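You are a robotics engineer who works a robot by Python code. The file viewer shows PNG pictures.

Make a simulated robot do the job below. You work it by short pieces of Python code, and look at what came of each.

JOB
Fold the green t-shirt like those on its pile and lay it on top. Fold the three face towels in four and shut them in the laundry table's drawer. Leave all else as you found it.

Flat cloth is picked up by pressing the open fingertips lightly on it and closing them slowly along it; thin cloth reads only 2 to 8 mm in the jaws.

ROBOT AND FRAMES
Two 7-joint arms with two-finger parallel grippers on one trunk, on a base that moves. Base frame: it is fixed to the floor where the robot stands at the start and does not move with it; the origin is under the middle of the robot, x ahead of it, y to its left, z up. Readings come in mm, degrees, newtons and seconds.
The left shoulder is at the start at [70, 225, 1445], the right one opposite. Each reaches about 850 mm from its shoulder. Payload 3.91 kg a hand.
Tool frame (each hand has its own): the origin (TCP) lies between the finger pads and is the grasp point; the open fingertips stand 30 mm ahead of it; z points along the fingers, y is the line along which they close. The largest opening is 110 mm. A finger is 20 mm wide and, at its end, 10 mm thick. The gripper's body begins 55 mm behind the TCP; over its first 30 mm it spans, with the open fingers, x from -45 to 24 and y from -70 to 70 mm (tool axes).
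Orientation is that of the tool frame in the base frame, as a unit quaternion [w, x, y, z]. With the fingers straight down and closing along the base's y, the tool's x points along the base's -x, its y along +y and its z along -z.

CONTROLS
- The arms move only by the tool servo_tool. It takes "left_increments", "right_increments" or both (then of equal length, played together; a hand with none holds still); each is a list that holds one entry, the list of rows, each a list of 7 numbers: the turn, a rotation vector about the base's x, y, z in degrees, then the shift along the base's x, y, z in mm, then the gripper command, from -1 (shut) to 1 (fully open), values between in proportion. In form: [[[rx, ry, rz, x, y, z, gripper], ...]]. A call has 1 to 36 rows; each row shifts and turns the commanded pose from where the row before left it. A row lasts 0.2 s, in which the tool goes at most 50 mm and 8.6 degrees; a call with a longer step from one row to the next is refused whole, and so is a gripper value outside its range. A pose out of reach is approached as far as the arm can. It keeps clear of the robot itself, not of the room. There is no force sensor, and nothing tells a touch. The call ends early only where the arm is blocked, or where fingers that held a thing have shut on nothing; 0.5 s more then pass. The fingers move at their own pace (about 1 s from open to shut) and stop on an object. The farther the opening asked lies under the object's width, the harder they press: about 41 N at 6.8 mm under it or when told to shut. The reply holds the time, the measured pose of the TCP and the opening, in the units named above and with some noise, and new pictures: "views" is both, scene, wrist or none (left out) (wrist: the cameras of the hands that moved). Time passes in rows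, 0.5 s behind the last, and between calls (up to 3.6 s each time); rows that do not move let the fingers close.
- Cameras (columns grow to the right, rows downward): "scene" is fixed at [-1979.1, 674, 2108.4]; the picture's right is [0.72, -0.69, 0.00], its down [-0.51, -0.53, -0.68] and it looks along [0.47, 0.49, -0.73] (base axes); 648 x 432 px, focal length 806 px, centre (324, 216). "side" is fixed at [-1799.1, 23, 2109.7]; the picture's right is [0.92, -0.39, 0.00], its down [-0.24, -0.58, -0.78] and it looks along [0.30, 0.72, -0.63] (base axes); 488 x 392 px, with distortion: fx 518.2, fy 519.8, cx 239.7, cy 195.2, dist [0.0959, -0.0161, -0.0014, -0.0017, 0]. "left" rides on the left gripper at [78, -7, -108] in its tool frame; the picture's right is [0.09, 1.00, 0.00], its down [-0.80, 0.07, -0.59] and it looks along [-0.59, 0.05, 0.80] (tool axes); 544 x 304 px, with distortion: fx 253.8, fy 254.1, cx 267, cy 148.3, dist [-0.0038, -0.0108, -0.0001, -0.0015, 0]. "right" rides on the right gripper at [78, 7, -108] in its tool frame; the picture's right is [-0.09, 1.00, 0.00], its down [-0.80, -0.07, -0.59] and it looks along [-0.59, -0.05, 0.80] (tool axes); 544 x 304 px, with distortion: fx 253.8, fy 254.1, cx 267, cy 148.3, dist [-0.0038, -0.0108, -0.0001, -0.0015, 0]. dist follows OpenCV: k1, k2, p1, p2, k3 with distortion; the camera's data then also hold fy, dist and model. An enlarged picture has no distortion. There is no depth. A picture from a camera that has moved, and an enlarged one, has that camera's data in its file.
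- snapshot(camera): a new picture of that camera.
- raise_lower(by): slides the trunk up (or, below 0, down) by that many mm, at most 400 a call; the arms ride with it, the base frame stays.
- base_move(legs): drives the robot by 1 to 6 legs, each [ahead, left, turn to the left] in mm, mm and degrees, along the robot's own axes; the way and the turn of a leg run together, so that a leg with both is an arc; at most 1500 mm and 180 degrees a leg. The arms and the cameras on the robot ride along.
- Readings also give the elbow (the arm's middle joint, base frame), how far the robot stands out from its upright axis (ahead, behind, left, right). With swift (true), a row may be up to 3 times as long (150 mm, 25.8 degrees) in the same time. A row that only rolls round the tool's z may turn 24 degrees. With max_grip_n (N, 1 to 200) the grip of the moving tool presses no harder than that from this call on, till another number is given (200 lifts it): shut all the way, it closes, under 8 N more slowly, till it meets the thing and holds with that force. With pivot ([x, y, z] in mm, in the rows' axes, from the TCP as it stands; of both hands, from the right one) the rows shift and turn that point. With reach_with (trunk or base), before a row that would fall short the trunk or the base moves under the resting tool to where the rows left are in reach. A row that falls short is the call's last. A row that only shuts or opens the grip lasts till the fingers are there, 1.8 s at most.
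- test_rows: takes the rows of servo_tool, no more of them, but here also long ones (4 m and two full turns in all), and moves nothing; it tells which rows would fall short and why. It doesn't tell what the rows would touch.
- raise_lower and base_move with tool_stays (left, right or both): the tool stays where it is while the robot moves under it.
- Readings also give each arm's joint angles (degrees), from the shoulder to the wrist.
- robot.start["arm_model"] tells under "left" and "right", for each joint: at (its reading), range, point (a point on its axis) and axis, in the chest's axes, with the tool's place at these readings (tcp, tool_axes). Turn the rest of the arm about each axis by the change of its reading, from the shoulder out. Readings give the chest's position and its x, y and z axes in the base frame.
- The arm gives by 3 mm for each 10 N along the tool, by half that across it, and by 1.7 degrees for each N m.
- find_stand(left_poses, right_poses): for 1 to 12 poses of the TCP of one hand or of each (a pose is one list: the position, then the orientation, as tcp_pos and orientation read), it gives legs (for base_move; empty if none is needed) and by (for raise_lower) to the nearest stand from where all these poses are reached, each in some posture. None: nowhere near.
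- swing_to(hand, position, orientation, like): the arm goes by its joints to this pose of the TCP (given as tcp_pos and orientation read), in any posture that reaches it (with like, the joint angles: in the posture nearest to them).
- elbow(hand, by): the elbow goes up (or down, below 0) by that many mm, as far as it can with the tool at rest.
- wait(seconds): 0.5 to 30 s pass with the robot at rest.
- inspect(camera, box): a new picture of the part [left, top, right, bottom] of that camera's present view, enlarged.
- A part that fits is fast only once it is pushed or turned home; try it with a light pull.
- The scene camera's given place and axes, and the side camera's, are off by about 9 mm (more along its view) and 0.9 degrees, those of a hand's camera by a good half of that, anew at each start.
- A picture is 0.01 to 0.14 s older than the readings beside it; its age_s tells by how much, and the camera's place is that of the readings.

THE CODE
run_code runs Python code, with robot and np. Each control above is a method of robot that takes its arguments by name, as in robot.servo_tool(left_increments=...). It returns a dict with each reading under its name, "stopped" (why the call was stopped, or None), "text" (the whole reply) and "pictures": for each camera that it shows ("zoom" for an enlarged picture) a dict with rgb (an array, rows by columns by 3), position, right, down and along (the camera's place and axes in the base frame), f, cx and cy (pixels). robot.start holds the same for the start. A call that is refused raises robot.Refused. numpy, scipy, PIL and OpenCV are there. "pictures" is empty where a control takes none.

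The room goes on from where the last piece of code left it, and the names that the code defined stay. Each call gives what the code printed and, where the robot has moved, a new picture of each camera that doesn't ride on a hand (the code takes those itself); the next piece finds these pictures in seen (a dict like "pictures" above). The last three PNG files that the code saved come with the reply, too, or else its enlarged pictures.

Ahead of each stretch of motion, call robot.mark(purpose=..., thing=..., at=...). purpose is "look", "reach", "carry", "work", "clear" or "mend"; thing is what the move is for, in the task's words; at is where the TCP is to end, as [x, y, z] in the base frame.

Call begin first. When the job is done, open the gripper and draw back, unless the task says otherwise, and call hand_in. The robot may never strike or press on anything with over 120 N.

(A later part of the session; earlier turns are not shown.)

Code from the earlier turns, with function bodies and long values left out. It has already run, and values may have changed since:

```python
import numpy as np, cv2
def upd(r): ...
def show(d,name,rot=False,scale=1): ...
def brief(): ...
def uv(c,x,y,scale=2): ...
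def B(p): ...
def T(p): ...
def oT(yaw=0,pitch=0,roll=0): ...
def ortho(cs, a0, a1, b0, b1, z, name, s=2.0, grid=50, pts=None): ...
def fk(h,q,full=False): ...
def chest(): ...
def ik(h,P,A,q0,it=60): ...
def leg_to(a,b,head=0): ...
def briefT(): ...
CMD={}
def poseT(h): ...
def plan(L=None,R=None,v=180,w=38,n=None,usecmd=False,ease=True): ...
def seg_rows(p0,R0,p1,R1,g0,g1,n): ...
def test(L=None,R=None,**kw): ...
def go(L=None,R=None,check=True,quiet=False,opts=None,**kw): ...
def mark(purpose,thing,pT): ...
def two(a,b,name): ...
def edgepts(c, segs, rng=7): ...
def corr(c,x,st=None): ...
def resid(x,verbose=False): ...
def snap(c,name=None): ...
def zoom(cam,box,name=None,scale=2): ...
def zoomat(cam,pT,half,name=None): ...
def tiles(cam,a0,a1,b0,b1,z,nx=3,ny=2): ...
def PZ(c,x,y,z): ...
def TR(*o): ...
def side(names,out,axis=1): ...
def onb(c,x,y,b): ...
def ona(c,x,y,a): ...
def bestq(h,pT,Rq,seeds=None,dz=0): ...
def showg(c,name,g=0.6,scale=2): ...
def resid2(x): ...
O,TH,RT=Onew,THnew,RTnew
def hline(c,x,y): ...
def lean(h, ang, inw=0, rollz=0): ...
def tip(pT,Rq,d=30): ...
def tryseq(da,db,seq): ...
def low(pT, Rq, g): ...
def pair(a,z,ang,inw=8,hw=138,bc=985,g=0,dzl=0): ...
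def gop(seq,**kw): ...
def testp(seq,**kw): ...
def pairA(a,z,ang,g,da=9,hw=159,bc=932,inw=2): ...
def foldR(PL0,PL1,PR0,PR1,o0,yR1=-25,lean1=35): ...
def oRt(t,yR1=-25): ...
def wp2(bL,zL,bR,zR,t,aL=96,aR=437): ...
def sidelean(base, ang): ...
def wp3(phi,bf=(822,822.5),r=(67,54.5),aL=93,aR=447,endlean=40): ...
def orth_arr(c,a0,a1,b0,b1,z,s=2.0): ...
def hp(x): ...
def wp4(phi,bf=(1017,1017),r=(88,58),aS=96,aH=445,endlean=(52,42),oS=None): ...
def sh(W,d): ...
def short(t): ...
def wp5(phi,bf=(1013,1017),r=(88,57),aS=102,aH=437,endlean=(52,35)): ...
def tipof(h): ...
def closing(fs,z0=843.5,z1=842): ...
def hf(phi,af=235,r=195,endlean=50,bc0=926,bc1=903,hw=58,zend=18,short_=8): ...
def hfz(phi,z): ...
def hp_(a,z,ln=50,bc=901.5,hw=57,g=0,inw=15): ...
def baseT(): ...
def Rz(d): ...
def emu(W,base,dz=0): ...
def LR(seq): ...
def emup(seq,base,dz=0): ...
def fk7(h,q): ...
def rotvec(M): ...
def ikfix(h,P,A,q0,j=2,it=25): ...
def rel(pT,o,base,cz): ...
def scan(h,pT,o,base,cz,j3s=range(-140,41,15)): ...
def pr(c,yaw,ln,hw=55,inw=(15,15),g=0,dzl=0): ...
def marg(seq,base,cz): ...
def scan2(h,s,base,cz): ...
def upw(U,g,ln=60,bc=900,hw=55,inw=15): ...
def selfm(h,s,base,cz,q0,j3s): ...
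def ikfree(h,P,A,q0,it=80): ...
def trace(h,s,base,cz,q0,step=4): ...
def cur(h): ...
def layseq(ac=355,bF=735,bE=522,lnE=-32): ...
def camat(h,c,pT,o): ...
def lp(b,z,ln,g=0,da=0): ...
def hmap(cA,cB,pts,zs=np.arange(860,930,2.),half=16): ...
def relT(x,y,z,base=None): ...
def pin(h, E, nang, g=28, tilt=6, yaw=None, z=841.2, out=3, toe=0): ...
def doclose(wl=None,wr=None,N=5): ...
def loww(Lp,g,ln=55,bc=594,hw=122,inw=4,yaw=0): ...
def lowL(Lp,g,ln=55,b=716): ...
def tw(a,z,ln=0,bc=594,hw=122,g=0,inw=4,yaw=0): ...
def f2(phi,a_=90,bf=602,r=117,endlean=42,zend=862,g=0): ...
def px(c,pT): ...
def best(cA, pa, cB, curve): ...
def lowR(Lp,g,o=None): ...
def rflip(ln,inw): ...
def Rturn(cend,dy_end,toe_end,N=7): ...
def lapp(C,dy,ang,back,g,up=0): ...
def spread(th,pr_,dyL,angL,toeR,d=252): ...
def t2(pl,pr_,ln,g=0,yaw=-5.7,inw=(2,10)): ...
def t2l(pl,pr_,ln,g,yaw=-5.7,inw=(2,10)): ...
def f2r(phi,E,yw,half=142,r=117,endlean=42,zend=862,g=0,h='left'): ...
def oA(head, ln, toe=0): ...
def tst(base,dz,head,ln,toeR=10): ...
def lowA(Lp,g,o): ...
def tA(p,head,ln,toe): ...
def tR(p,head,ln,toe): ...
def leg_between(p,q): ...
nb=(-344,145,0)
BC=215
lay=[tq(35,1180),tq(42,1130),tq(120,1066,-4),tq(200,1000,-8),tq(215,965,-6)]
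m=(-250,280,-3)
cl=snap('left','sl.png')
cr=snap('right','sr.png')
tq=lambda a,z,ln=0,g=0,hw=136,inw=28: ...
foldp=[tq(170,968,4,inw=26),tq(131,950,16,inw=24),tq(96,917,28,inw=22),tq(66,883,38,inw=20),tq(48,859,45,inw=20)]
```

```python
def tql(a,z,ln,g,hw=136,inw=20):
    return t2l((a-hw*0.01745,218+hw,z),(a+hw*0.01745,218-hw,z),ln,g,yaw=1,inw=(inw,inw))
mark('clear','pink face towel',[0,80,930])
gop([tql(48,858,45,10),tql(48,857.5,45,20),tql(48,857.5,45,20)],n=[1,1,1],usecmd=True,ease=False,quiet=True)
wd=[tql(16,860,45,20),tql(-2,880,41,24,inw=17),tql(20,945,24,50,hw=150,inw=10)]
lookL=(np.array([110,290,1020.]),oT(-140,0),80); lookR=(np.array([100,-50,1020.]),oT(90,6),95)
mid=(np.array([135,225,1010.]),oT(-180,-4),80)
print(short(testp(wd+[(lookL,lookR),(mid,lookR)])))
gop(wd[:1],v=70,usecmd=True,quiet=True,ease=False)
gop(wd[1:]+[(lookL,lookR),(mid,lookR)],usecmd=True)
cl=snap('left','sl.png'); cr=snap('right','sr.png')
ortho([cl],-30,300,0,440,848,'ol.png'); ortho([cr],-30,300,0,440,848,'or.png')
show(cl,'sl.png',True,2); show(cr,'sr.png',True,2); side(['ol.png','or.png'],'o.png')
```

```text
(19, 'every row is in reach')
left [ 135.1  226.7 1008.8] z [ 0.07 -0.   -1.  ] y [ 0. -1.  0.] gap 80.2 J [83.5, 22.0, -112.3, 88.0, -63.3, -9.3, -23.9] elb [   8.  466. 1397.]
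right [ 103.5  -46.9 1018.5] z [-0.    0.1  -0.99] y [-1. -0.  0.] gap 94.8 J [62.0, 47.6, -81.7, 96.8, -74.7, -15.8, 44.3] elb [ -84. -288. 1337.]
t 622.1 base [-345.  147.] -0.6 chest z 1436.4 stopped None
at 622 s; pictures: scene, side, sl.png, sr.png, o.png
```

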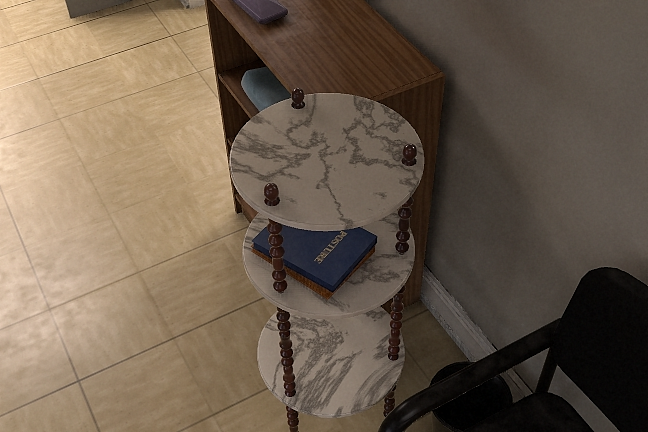

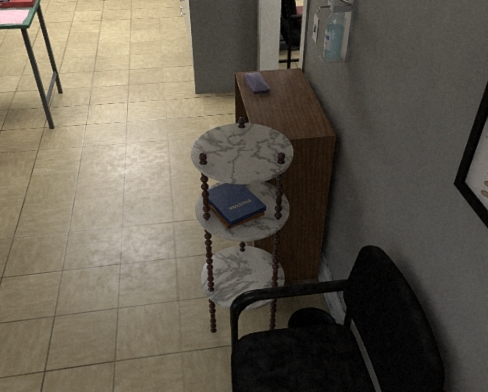

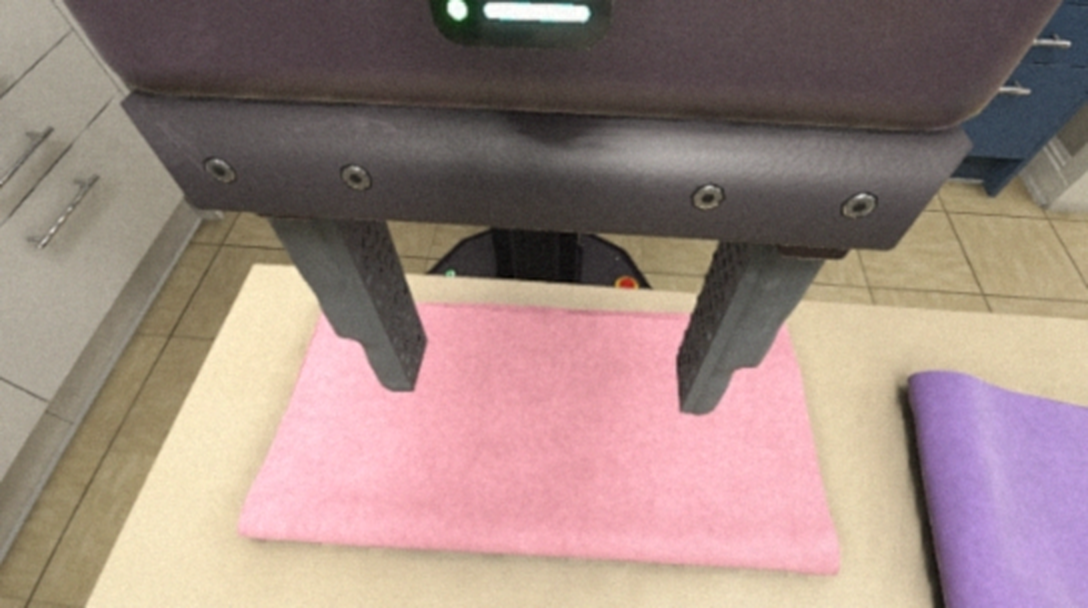

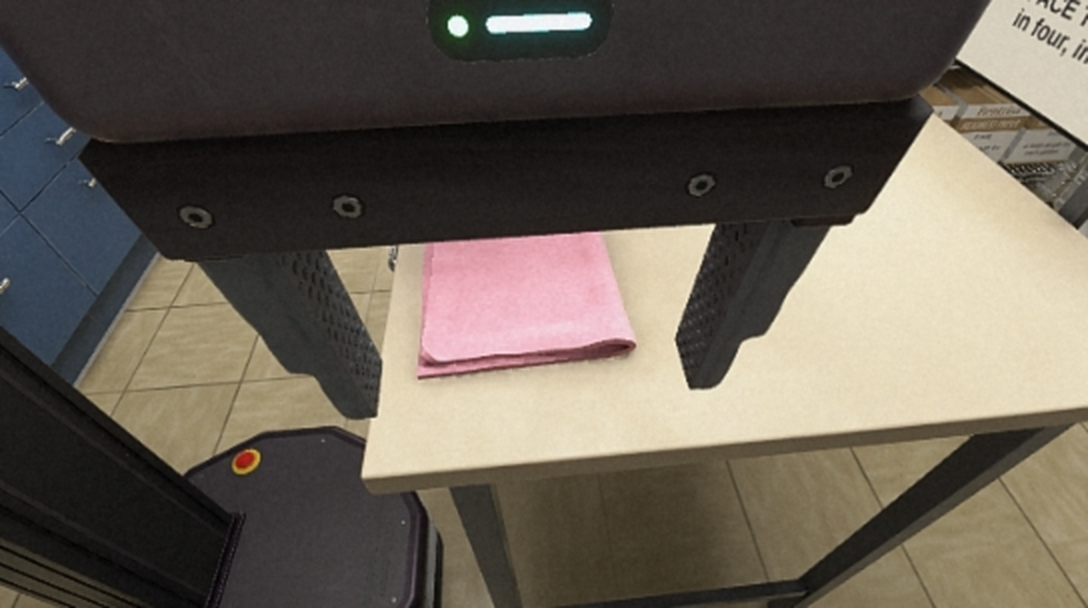

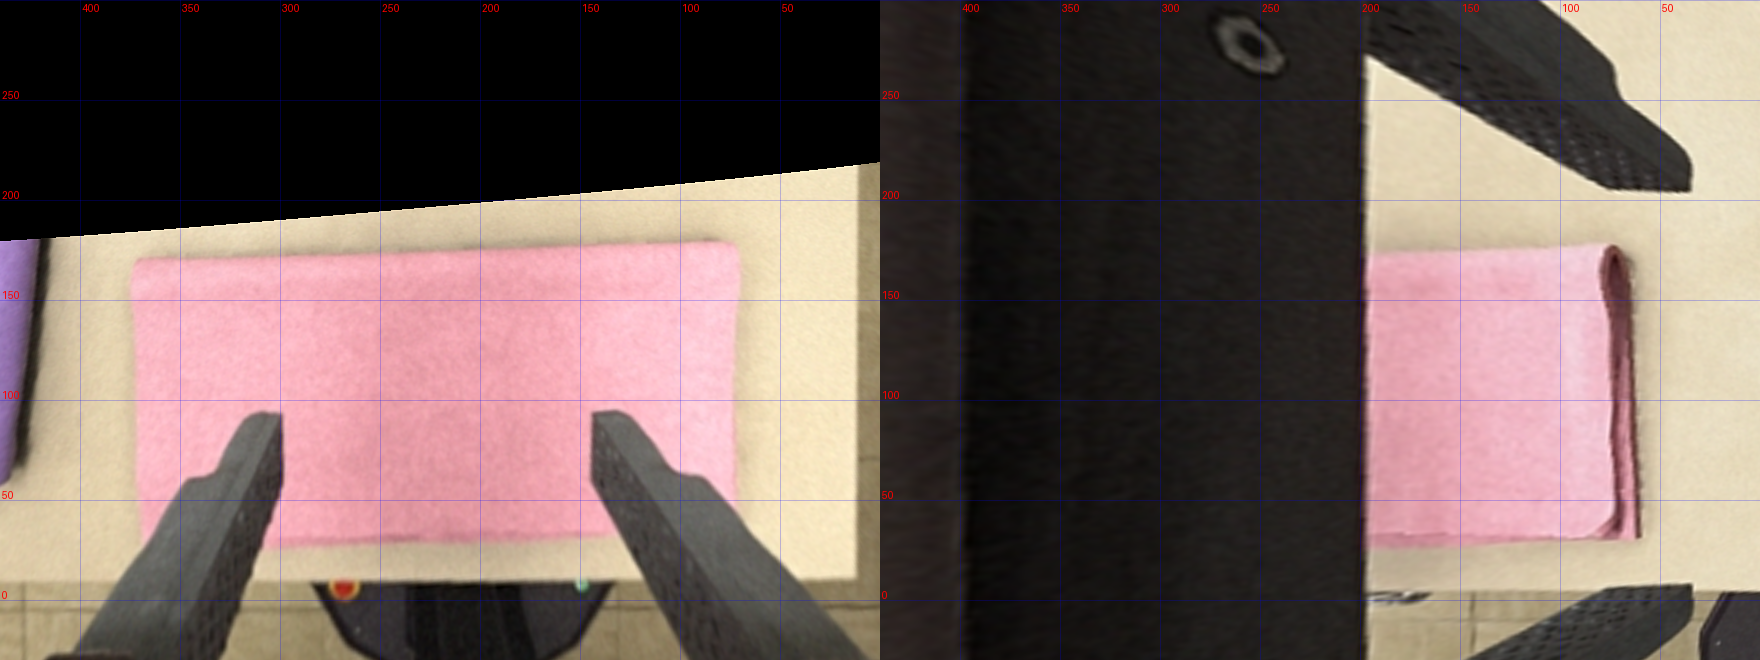

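```python
zr=zoomat('right',[100,75,848],70,'zr.png')
E=np.array([103,68.]); YW=1.5
for toe in [-4,0]:
  w=pin('left',E,-90+YW,g=32,tilt=12,yaw=-180+YW,z=843.3,toe=toe)
  arc=[f2r(p,E,YW,half=144) for p in [25,50,75,100]]+[f2r(125,E,YW,half=144,r=113),f2r(150,E,YW,half=144,r=113),f2r(168,E,YW,half=144,r=118),f2r(180,E,YW,half=144,r=122)]
  print(toe,short(test([w(0,70),w(0,16),w(0,0),w(1)]+arc,None)))
```

```text
-4 (24, [('left', '7, 8', 'the arm would meet the', '27.0')])
0 (24, [('left', '5, 6, 7, 8', 'the arm would meet the', '6.0')])
at 622 s; pictures: scene, side, zr.png
```

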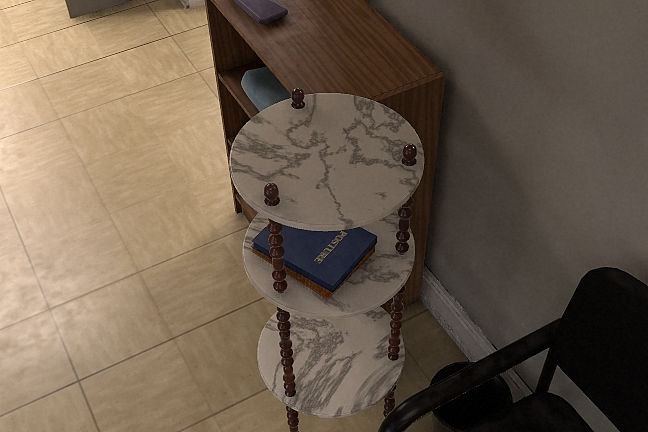

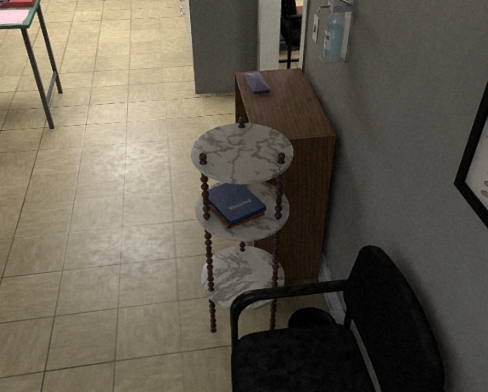

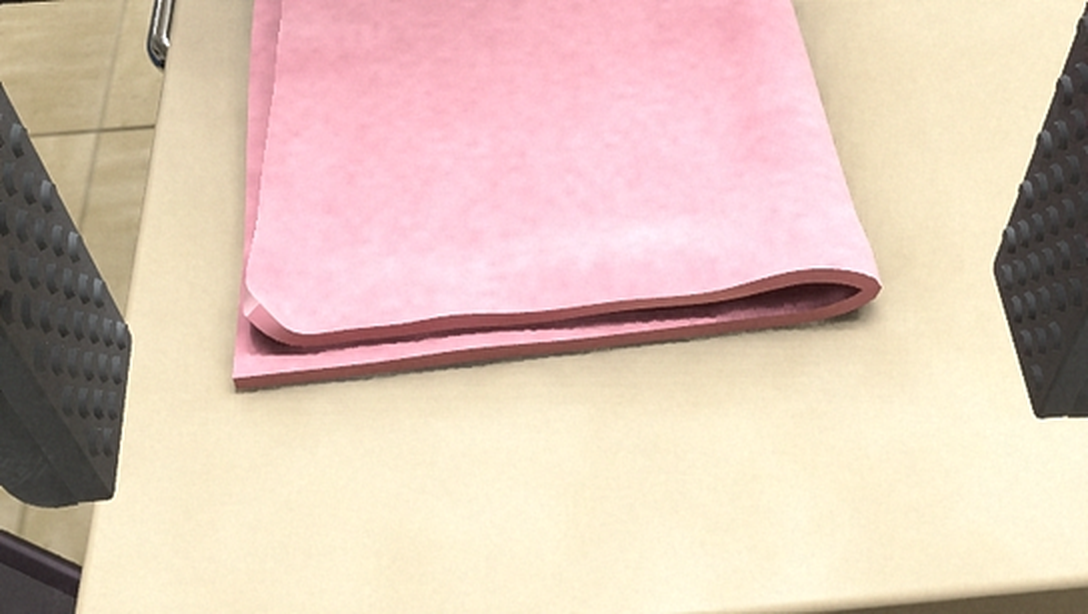

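```python
w=pin('left',E,-90+YW,g=32,tilt=12,yaw=-180+YW,z=843.3,toe=-4)
for nb in [(-345,105,-0.6),(-345,147,-7)]:
    Ls=emu([w(0,70),w(0,16),w(0,0),w(1)]+arc,nb)
    print(nb,short(test(Ls,[(np.array([100,-85,1020.]),oT(90,8),95)]*len(Ls))))
print(short(test([w(0,70),w(0,16),w(0,0),w(1)]+arc,[(np.array([100,-130,1020.]),oT(90,8),95)]*12)))
```

```text
(-345, 105, -0.6) (23, 'every row is in reach')
(-345, 147, -7) (23, 'every row is in reach')
(24, [('left', '7, 8', 'the arm would meet the', '27.0')])
at 622 s; pictures: scene, side
```

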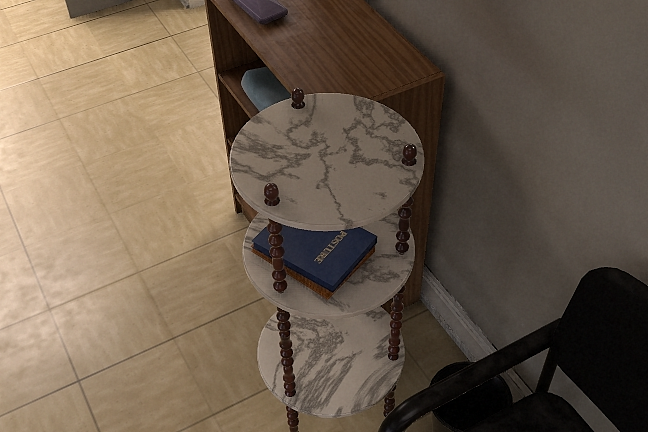

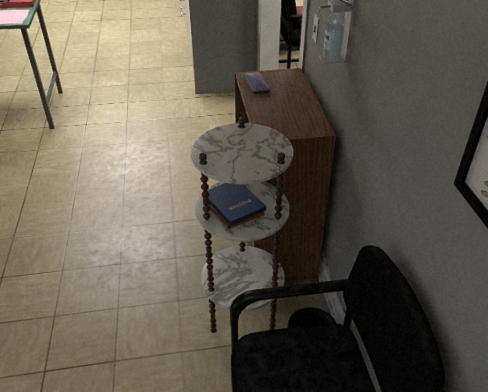

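```python
mark('reach','pink face towel',w()[0])
upd(robot.base_move(legs=[leg_to(-345,145,-7.5)])); CMD.clear()
Rp=(np.array([95,-125,1030.]),oT(90,8),95)
go([w(0,70),w(0,16)],[Rp,Rp])
zl=zoomat('left',[103,79,848],60,'zl.png'); zr=zoomat('right',[103,75,855],70,'zr.png')
print(px(zl,[103,68,845]),px(zr,[103,68,843]))
```

```text
left [100.8  74.6 888.7] z [ 0.06  0.21 -0.98] y [ 0.03 -0.98 -0.2 ] gap 32.2 J [65.3, -12.4, -119.2, 45.7, -66.8, -9.5, -17.0] elb [  -0.  247. 1307.]
right [  95.6 -124.6 1030.8] z [ 0.    0.14 -0.99] y [-1. -0. -0.] gap 94.8 J [64.1, 49.0, -80.9, 92.7, -75.1, -10.7, 32.5] elb [-138. -323. 1347.]
t 625.3 base [-346.  147.] -7.0 chest z 1436.4 stopped None
(np.float64(492.0), np.float64(301.0)) (np.float64(551.0), np.float64(367.0))
at 625 s; pictures: scene, side, zl.png, zr.png
```

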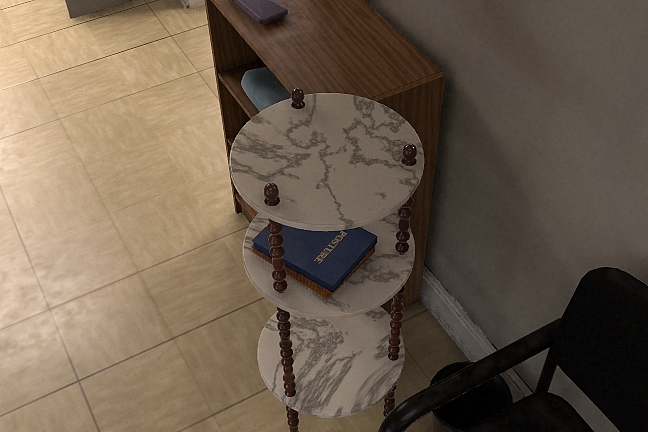

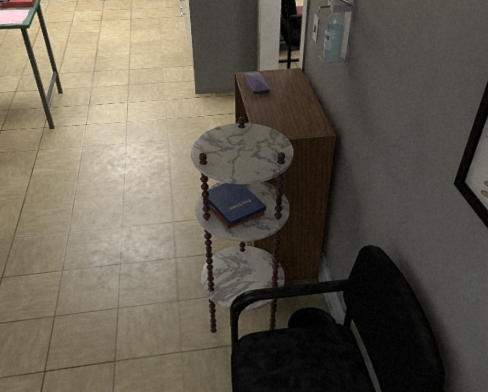

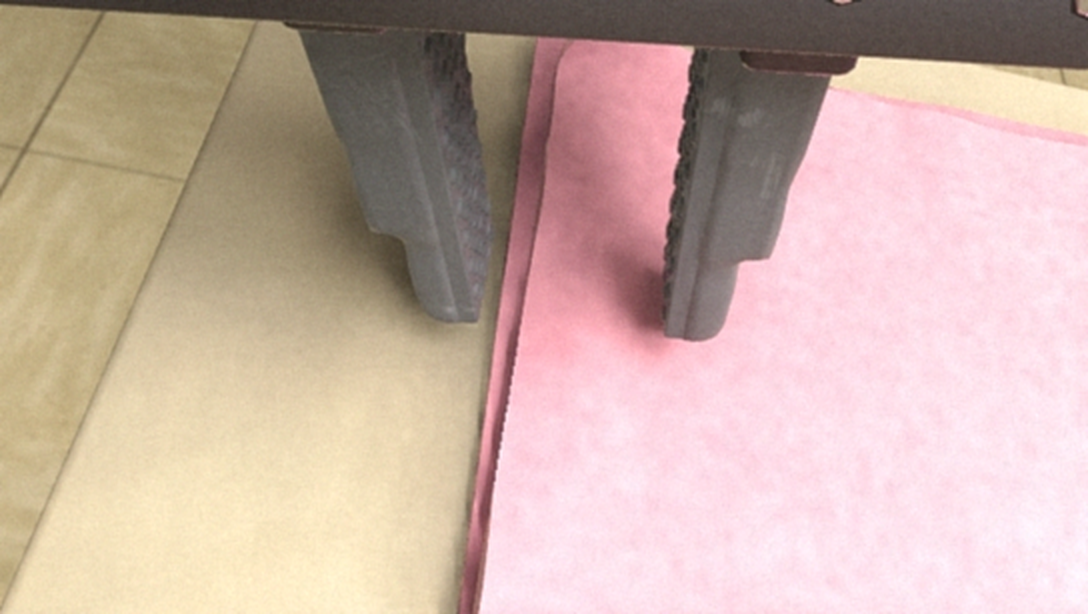

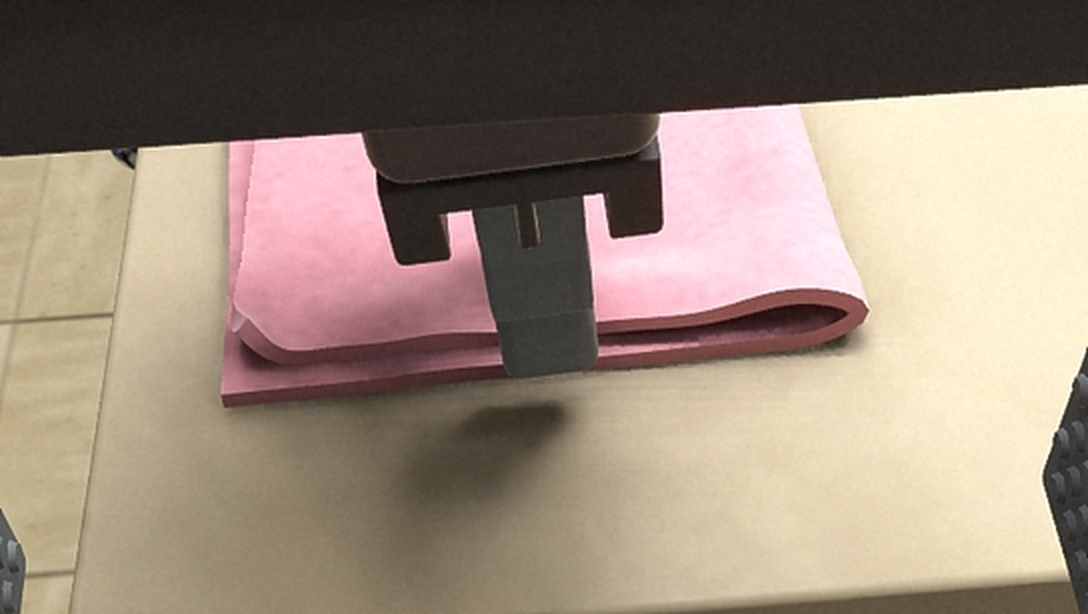

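```python
E=np.array([104,69.])
w=pin('left',E,-90+YW,g=32,tilt=12,yaw=-180+YW,z=843.3,toe=-4)
go([w(0,5),w()],None,v=40,usecmd=True,quiet=True)
doclose(w,None)
zl=zoomat('left',[103,85,848],60,'zl.png'); zr=zoomat('right',[103,75,855],70,'zr.png')
```

```text
left [101.2  89.  874. ] z [ 0.07  0.21 -0.97] y [ 0.03 -0.98 -0.21] gap 6.8 J [62.2, -10.2, -116.1, 44.4, -66.2, -14.1, -21.0] elb [  -4.  258. 1293.]
right [  95.1 -124.2 1030.3] z [ 0.    0.14 -0.99] y [-1. -0. -0.] gap 94.8 J [64.0, 48.9, -81.0, 92.5, -75.0, -10.7, 32.4] elb [-137. -322. 1347.]
t 627.9 base [-346.  147.] -7.0 chest z 1436.9 stopped None
at 628 s; pictures: scene, side, zl.png, zr.png
```

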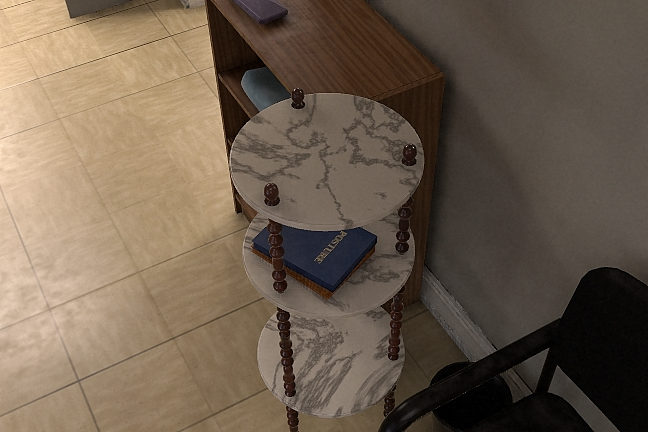

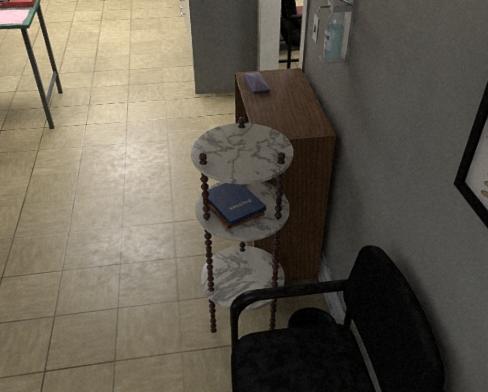

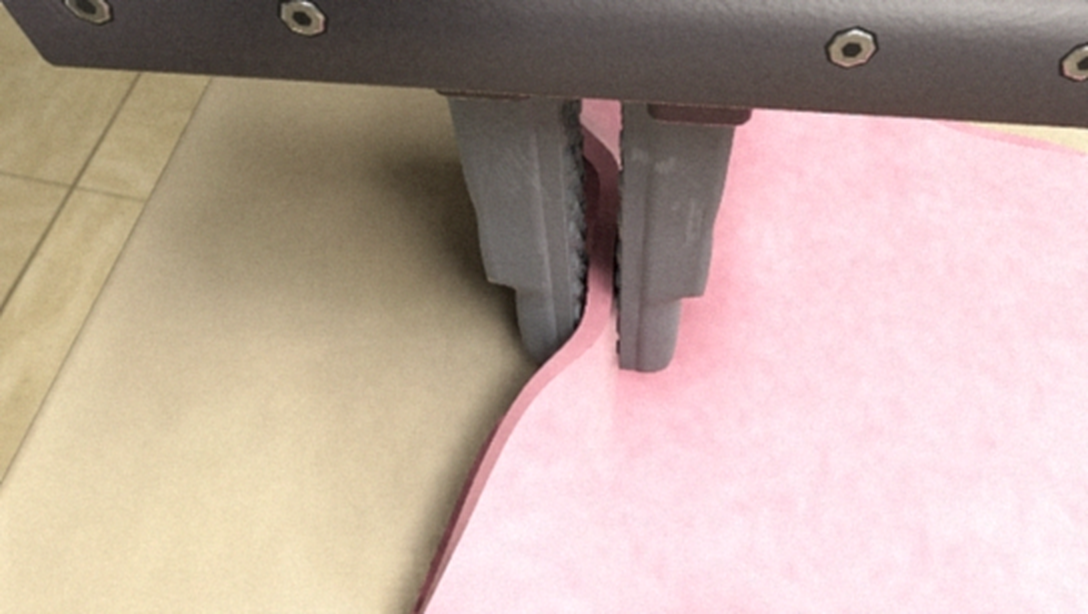

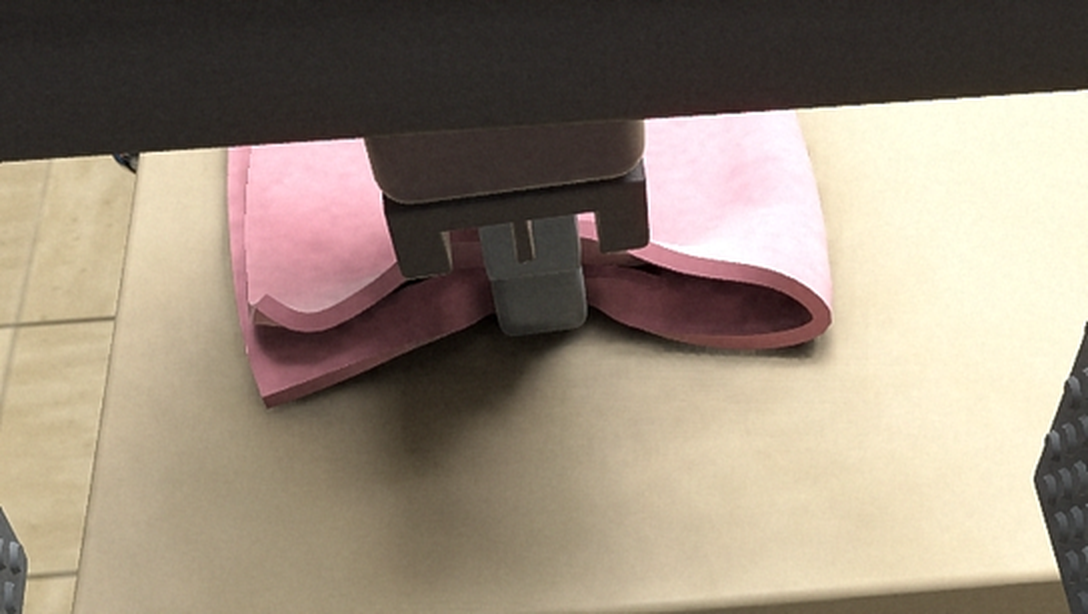

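```python
H=146
arc=[f2r(p,E,YW,half=H,r=r_) for p,r_ in [(25,120),(50,120),(75,119),(100,118),(125,114),(150,115),(168,119),(180,123)]]
print(short(test(arc,None)))
mark('work','pink face towel',arc[-1][0])
go(arc,None,v=110,usecmd=True)
cl=snap('left','sl.png'); zl=zoom('left',[300,260,900,600],'zl.png')
```

```text
(15, 'every row is in reach')
left [ 94.6 359.8 884.6] z [ 0.09 -0.67 -0.74] y [ 0.02 -0.74  0.67] gap 6.5 J [52.6, 59.7, -110.4, 78.6, -10.6, 26.7, -58.0] elb [ -89.  592. 1330.]
right [  95.7 -122.8 1030.4] z [-0.    0.14 -0.99] y [-1. -0. -0.] gap 94.8 J [64.0, 48.9, -81.0, 92.4, -75.0, -10.6, 32.3] elb [-137. -322. 1347.]
t 632.8 base [-346.  147.] -7.0 chest z 1436.6 stopped None
at 633 s; pictures: scene, side, sl.png, zl.png
```

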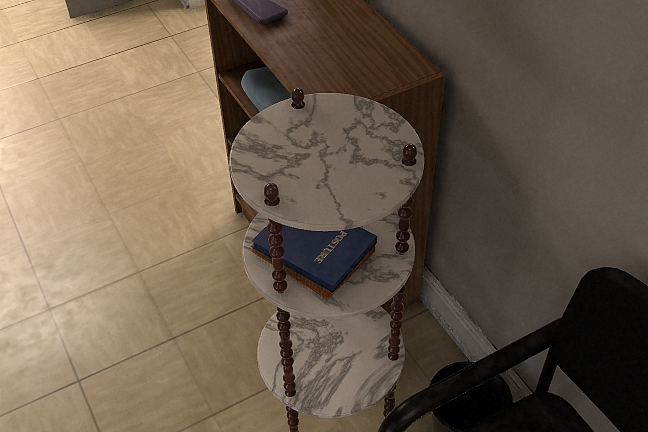

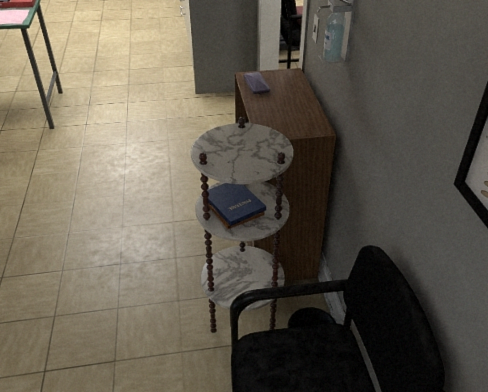

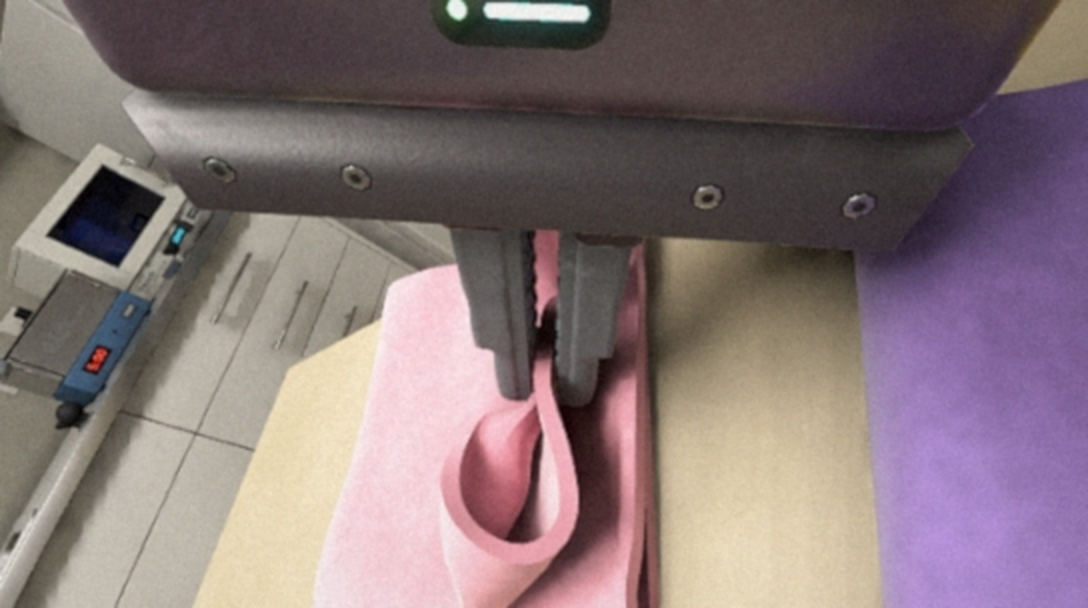

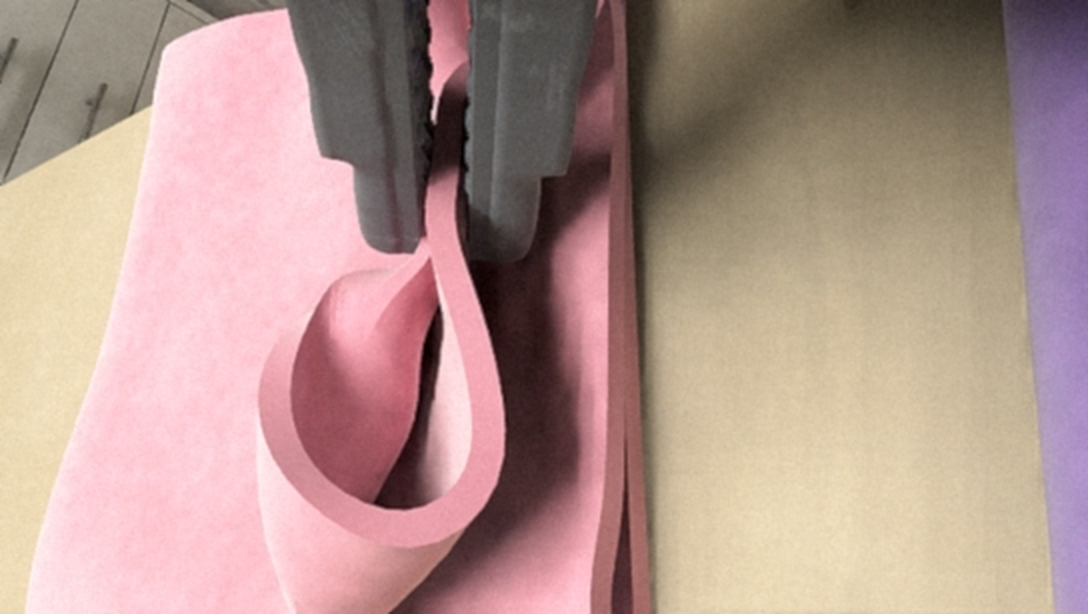

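```python
p0,o0,_=arc[-1]; u=Rz(YW).apply([0,1,0])
mark('clear','pink face towel',[120,350,1020])
go([(p0+[0,0,2.5],o0,10),(p0+[0,0,5],o0,20),(p0+[0,0,5],o0,20)],None,n=[1,1,1],usecmd=True,ease=False,quiet=True)
go([(p0+u*32+[0,0,10],o0,20),(p0+u*55+[0,0,35],o0,24)],None,v=70,usecmd=True,quiet=True,ease=False)
lookL=(np.array([90,420,1030.]),oT(-110,4),90)
go([(p0+u*55+[0,0,90],Rz(25)*sidelean(oT(-180,-2),22),50),lookL],None,usecmd=True)
cl=snap('left','sl.png'); ortho([cl],-80,260,160,600,858,'ol.png'); show(cl,'sl.png',True,2)
```

```text
left [  89.1  421.  1030.6] z [-0.02 -0.06 -1.  ] y [ 0.94 -0.34  0.  ] gap 89.5 J [77.0, 70.7, -101.8, 106.9, -66.5, -7.7, 21.6] elb [-101.  620. 1404.]
right [  95.7 -122.9 1030.3] z [-0.    0.14 -0.99] y [-1. -0. -0.] gap 94.8 J [64.2, 49.0, -80.9, 92.6, -75.2, -10.5, 32.5] elb [-138. -323. 1346.]
t 638.7 base [-346.  147.] -7.0 chest z 1434.6 stopped None
at 639 s; pictures: scene, side, ol.png, sl.png
```

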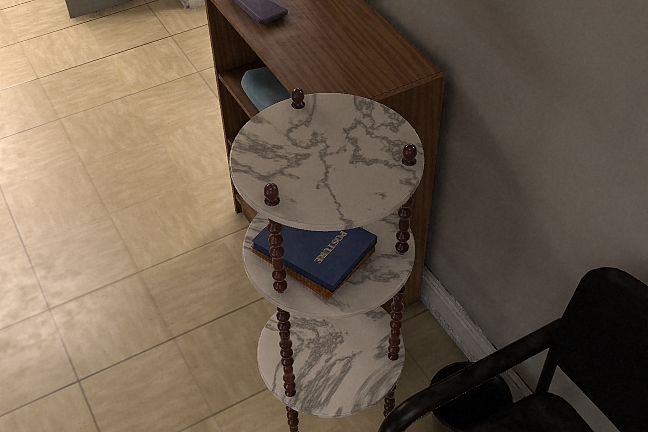

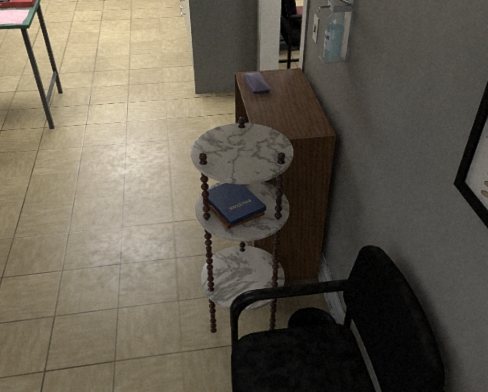

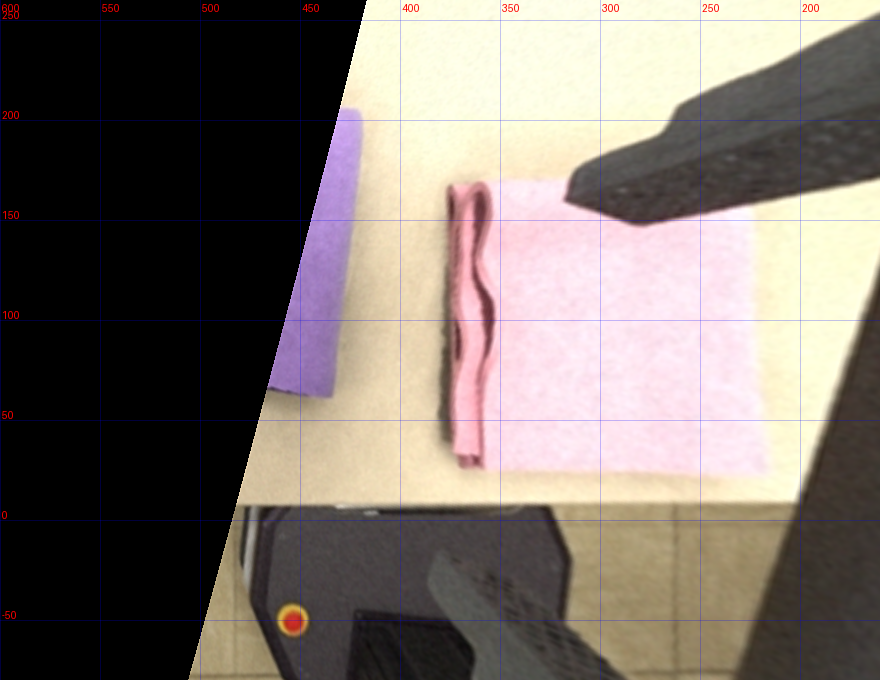

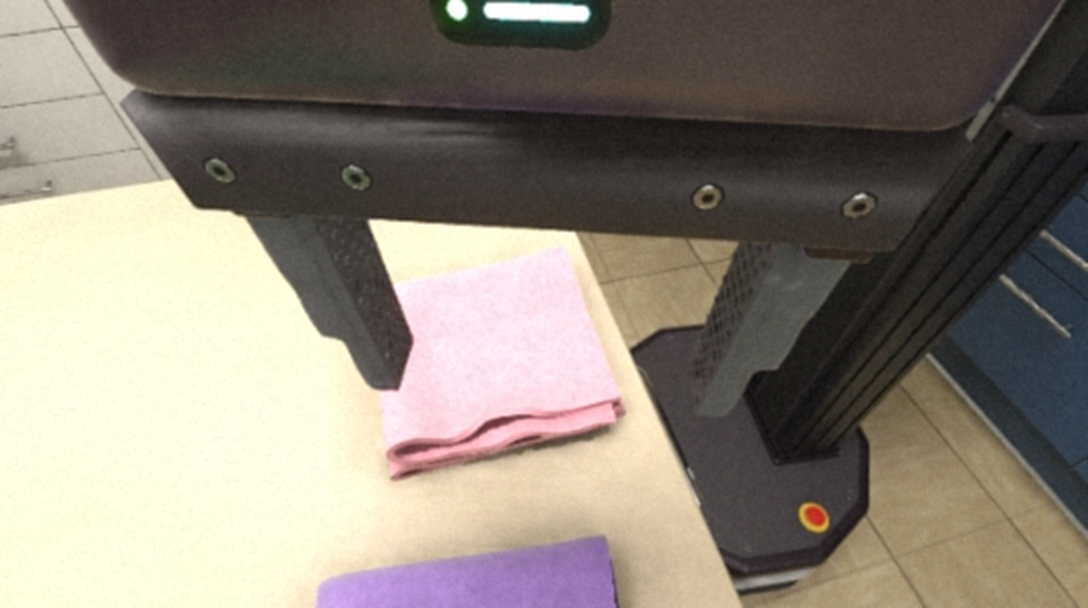

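```python
mark('reach','drawer',[-40,358,790])
upd(robot.base_move(legs=[leg_to(-560,255,0)])); CMD.clear(); briefT()
cl=snap('left','sl.png'); cr=snap('right','sr.png')
```

```text
left [-159.9  578.3 1031. ] z [-0.01 -0.06 -1.  ] y [ 0.97 -0.23  0.  ] gap 89.5 J [77.0, 70.6, -101.8, 106.7, -66.5, -7.6, 21.3] elb [-372.  753. 1404.]
right [ -90.7   38.5 1030.9] z [-0.01  0.14 -0.99] y [-0.99 -0.12 -0.  ] gap 94.8 J [64.2, 49.0, -80.8, 92.6, -75.2, -10.5, 32.5] elb [-297. -188. 1346.]
t 641.1 base [-561.  254.] -0.4 chest z 1434.7 stopped None
at 641 s; pictures: scene, side, sl.png, sr.png
```

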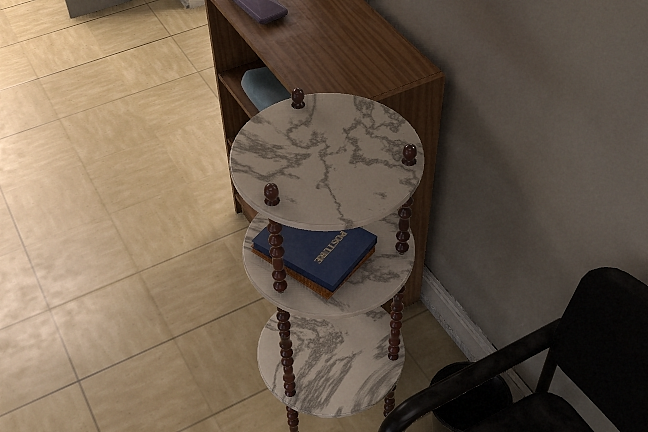

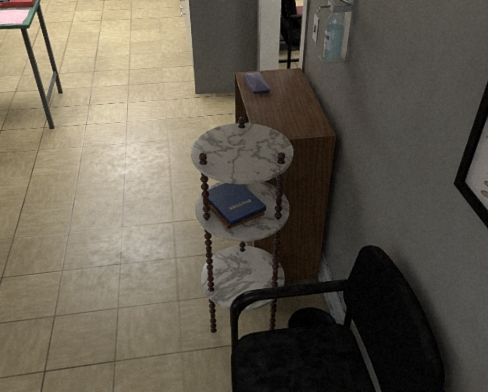

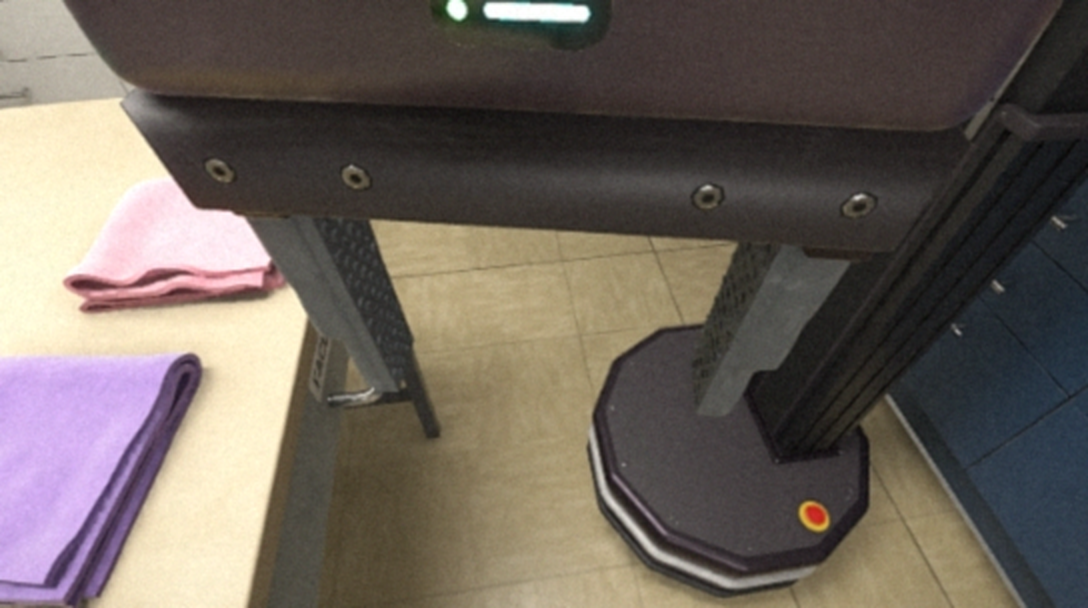

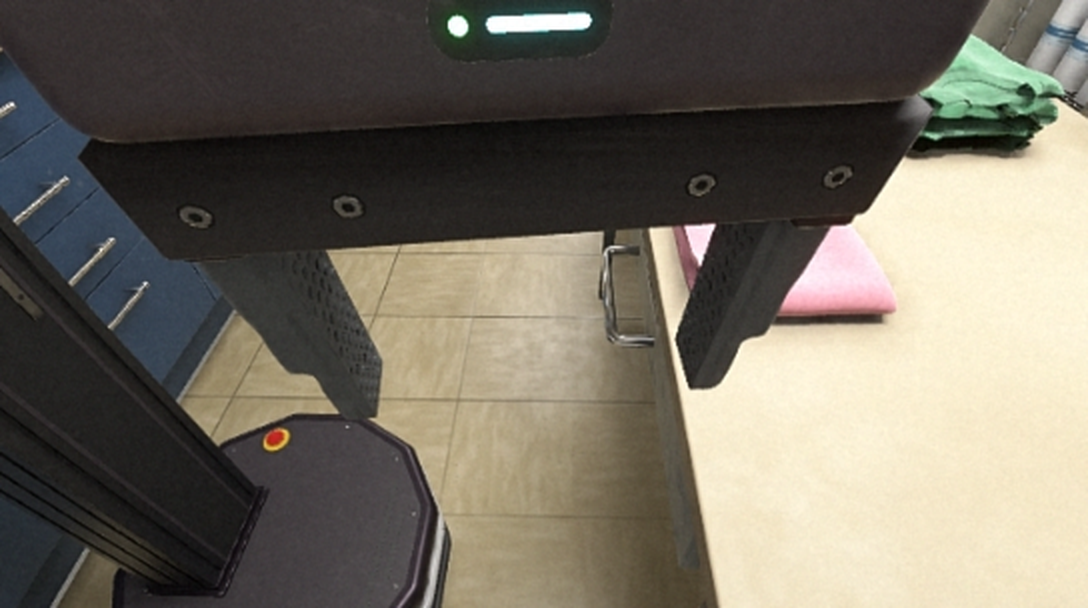

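```python
zl=zoomat('left',[0,420,770],110,'zl.png'); zr=zoomat('right',[0,300,770],170,'zr.png')
```

```text
at 641 s; pictures: zl.png, zr.png
```

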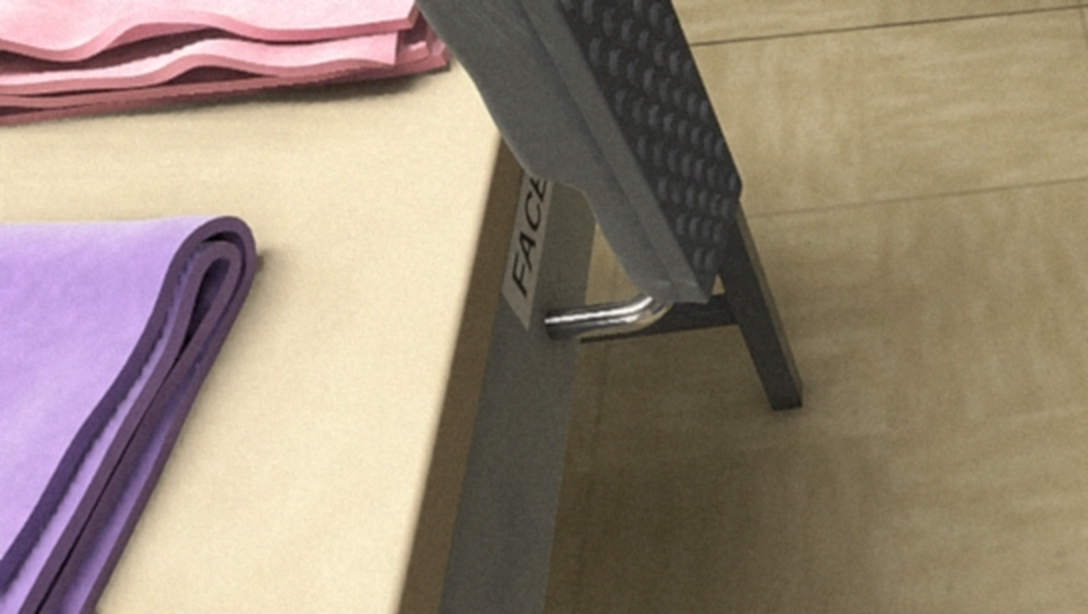

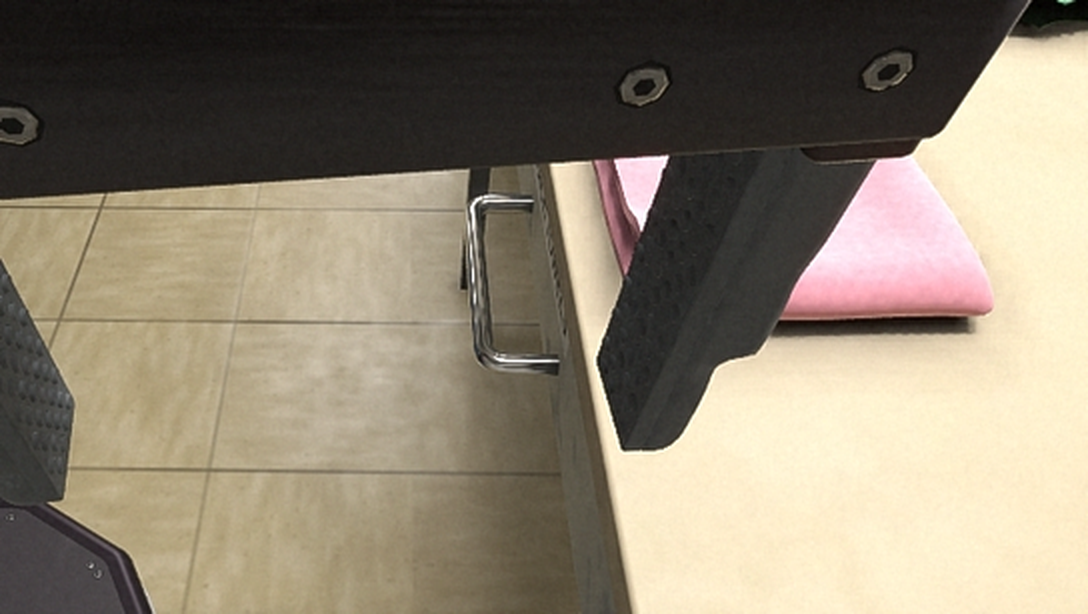

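```python
hl0,hr0=zl,zr
root=TR((zl,547,326),(zr,533,204)); print(root)
z=root[0][2]
print('right root',PZ(zr,558,365,z),'bar',PZ(zr,476,225,z),PZ(zr,484,340,z),'left post',PZ(zl,620,316,z),PZ(zr,500,203,z),PZ(zr,520,363,z))
a0=root[0][0]
print('front lower edge',ona(zl,595,235,a0),ona(zl,547,600,a0),'upper',ona(zl,445,600,a0),'label',ona(zl,530,328,a0),ona(zl,502,292,a0))
print('right end',ona(cr,680,566,a0),ona(cr,697,570,a0))
```

```text
(array([  8.6, 416.2, 750.1]), [0.8, 0.8])
right root [  8.  275.7 750.1] bar [-31.  393.9 750.1] [-31.8 293.7 750.1] left post [-17.6 415.6 750.1] [-14.  416.6 750.1] [-12.9 276.8 750.1]
front lower edge [  8.6 351.1 716.8] [  8.6 506.8 715.1] upper [  8.6 531.4 792.5] label [  8.6 426.7 766.6] [  8.6 428.2 793.8]
right end [  8.6  75.5 725. ] [  8.6  57.8 773.2]
at 641 s; pictures: none, as the robot has not moved
```

```python
Hb=np.array([-31.5,352,750.])
def hw_(pull=0,ln=45,g=40,back=0,toe=0,depth=17):
    o=lean('left',ln,toe); z=(RT.inv()*o).apply([0,0,1]); return (tip(Hb+[-pull,0,0]+z*(depth-back),o),o,g)
b0=baseT()
for dz in [0,-100,-180]:
    for ln,toe in [(40,0),(45,12),(55,12),(40,20)]:
        W=[(np.array([-150,420,900.]),lean('left',ln*0.7,toe),60),hw_(0,ln,40,60,toe),hw_(0,ln,40,0,toe),hw_(150,ln,0,0,toe),hw_(250,ln,0,0,toe),hw_(330,ln,0,0,toe)]
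        We=emu(W,b0,dz); print(dz,ln,toe,short(test(We,None)))
```

```text
0 40 0 (23, 'every row is in reach')
0 45 12 (23, 'every row is in reach')
0 55 12 (23, 'every row is in reach')
0 40 20 (23, 'every row is in reach')
-100 40 0 (22, 'every row is in reach')
-100 45 12 (22, 'every row is in reach')
-100 55 12 (23, 'every row is in reach')
-100 40 20 (22, 'every row is in reach')
-180 40 0 (22, 'every row is in reach')
-180 45 12 (22, 'every row is in reach')
-180 55 12 (23, 'every row is in reach')
-180 40 20 (22, 'every row is in reach')
at 641 s; pictures: scene, side
```

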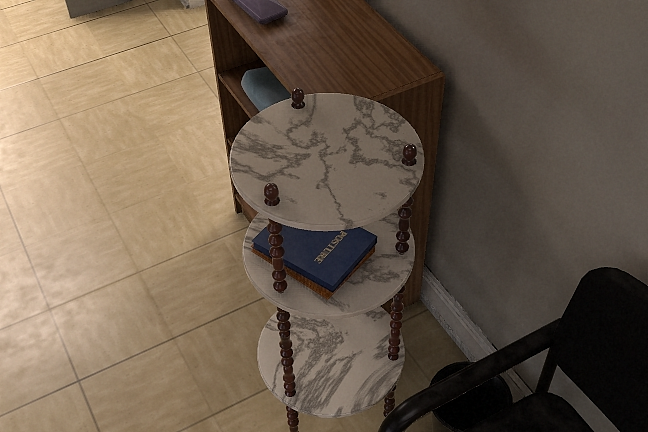

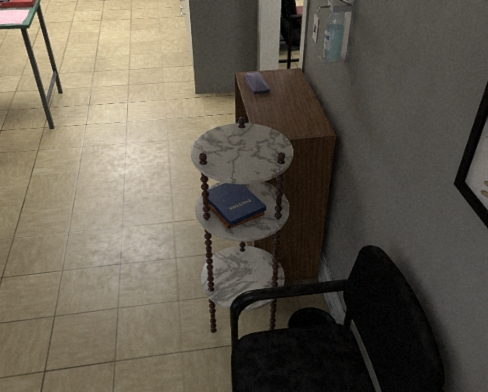

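```python
def upL(U,g,ln=60,toe=0,head=0,h='left'):
    o=Rz(head)*lean(h,ln,toe); Rt=RT.inv()*o; y=Rt.apply([0,1,0]); y=y if y[2]>0 else -y
    return (np.array(U,float)-y*g/2-30*Rt.apply([0,0,1]),o,g)
for dz in [0,-100,-170]:
    out=[]
    for (a_,b_,slot) in [(70,295,190),(110,505,350),(70,687,510)]:
        W=[upL((a_-60,b_,920),0,40),upL((a_,b_,856),0,40),upL((5,b_,856),0,55),upL((5,b_,856),45,60),upL((-40,slot,930),0,30),upL((-60,slot,860),0,15),upL((-160,slot,745),0,25)]
        t=short(test(emu(W,b0,dz),emu([(np.array([-200,-80,1000.]),oT(90,10),90)]*len(W),b0,dz))); out.append('ok' if t[1]=='every row is in reach' else (t[0],t[1]))
    print(dz,out)
```

```text
0 ['ok', 'ok', 'ok']
-100 ['ok', 'ok', 'ok']
-170 ['ok', 'ok', 'ok']
at 641 s; pictures: scene, side
```

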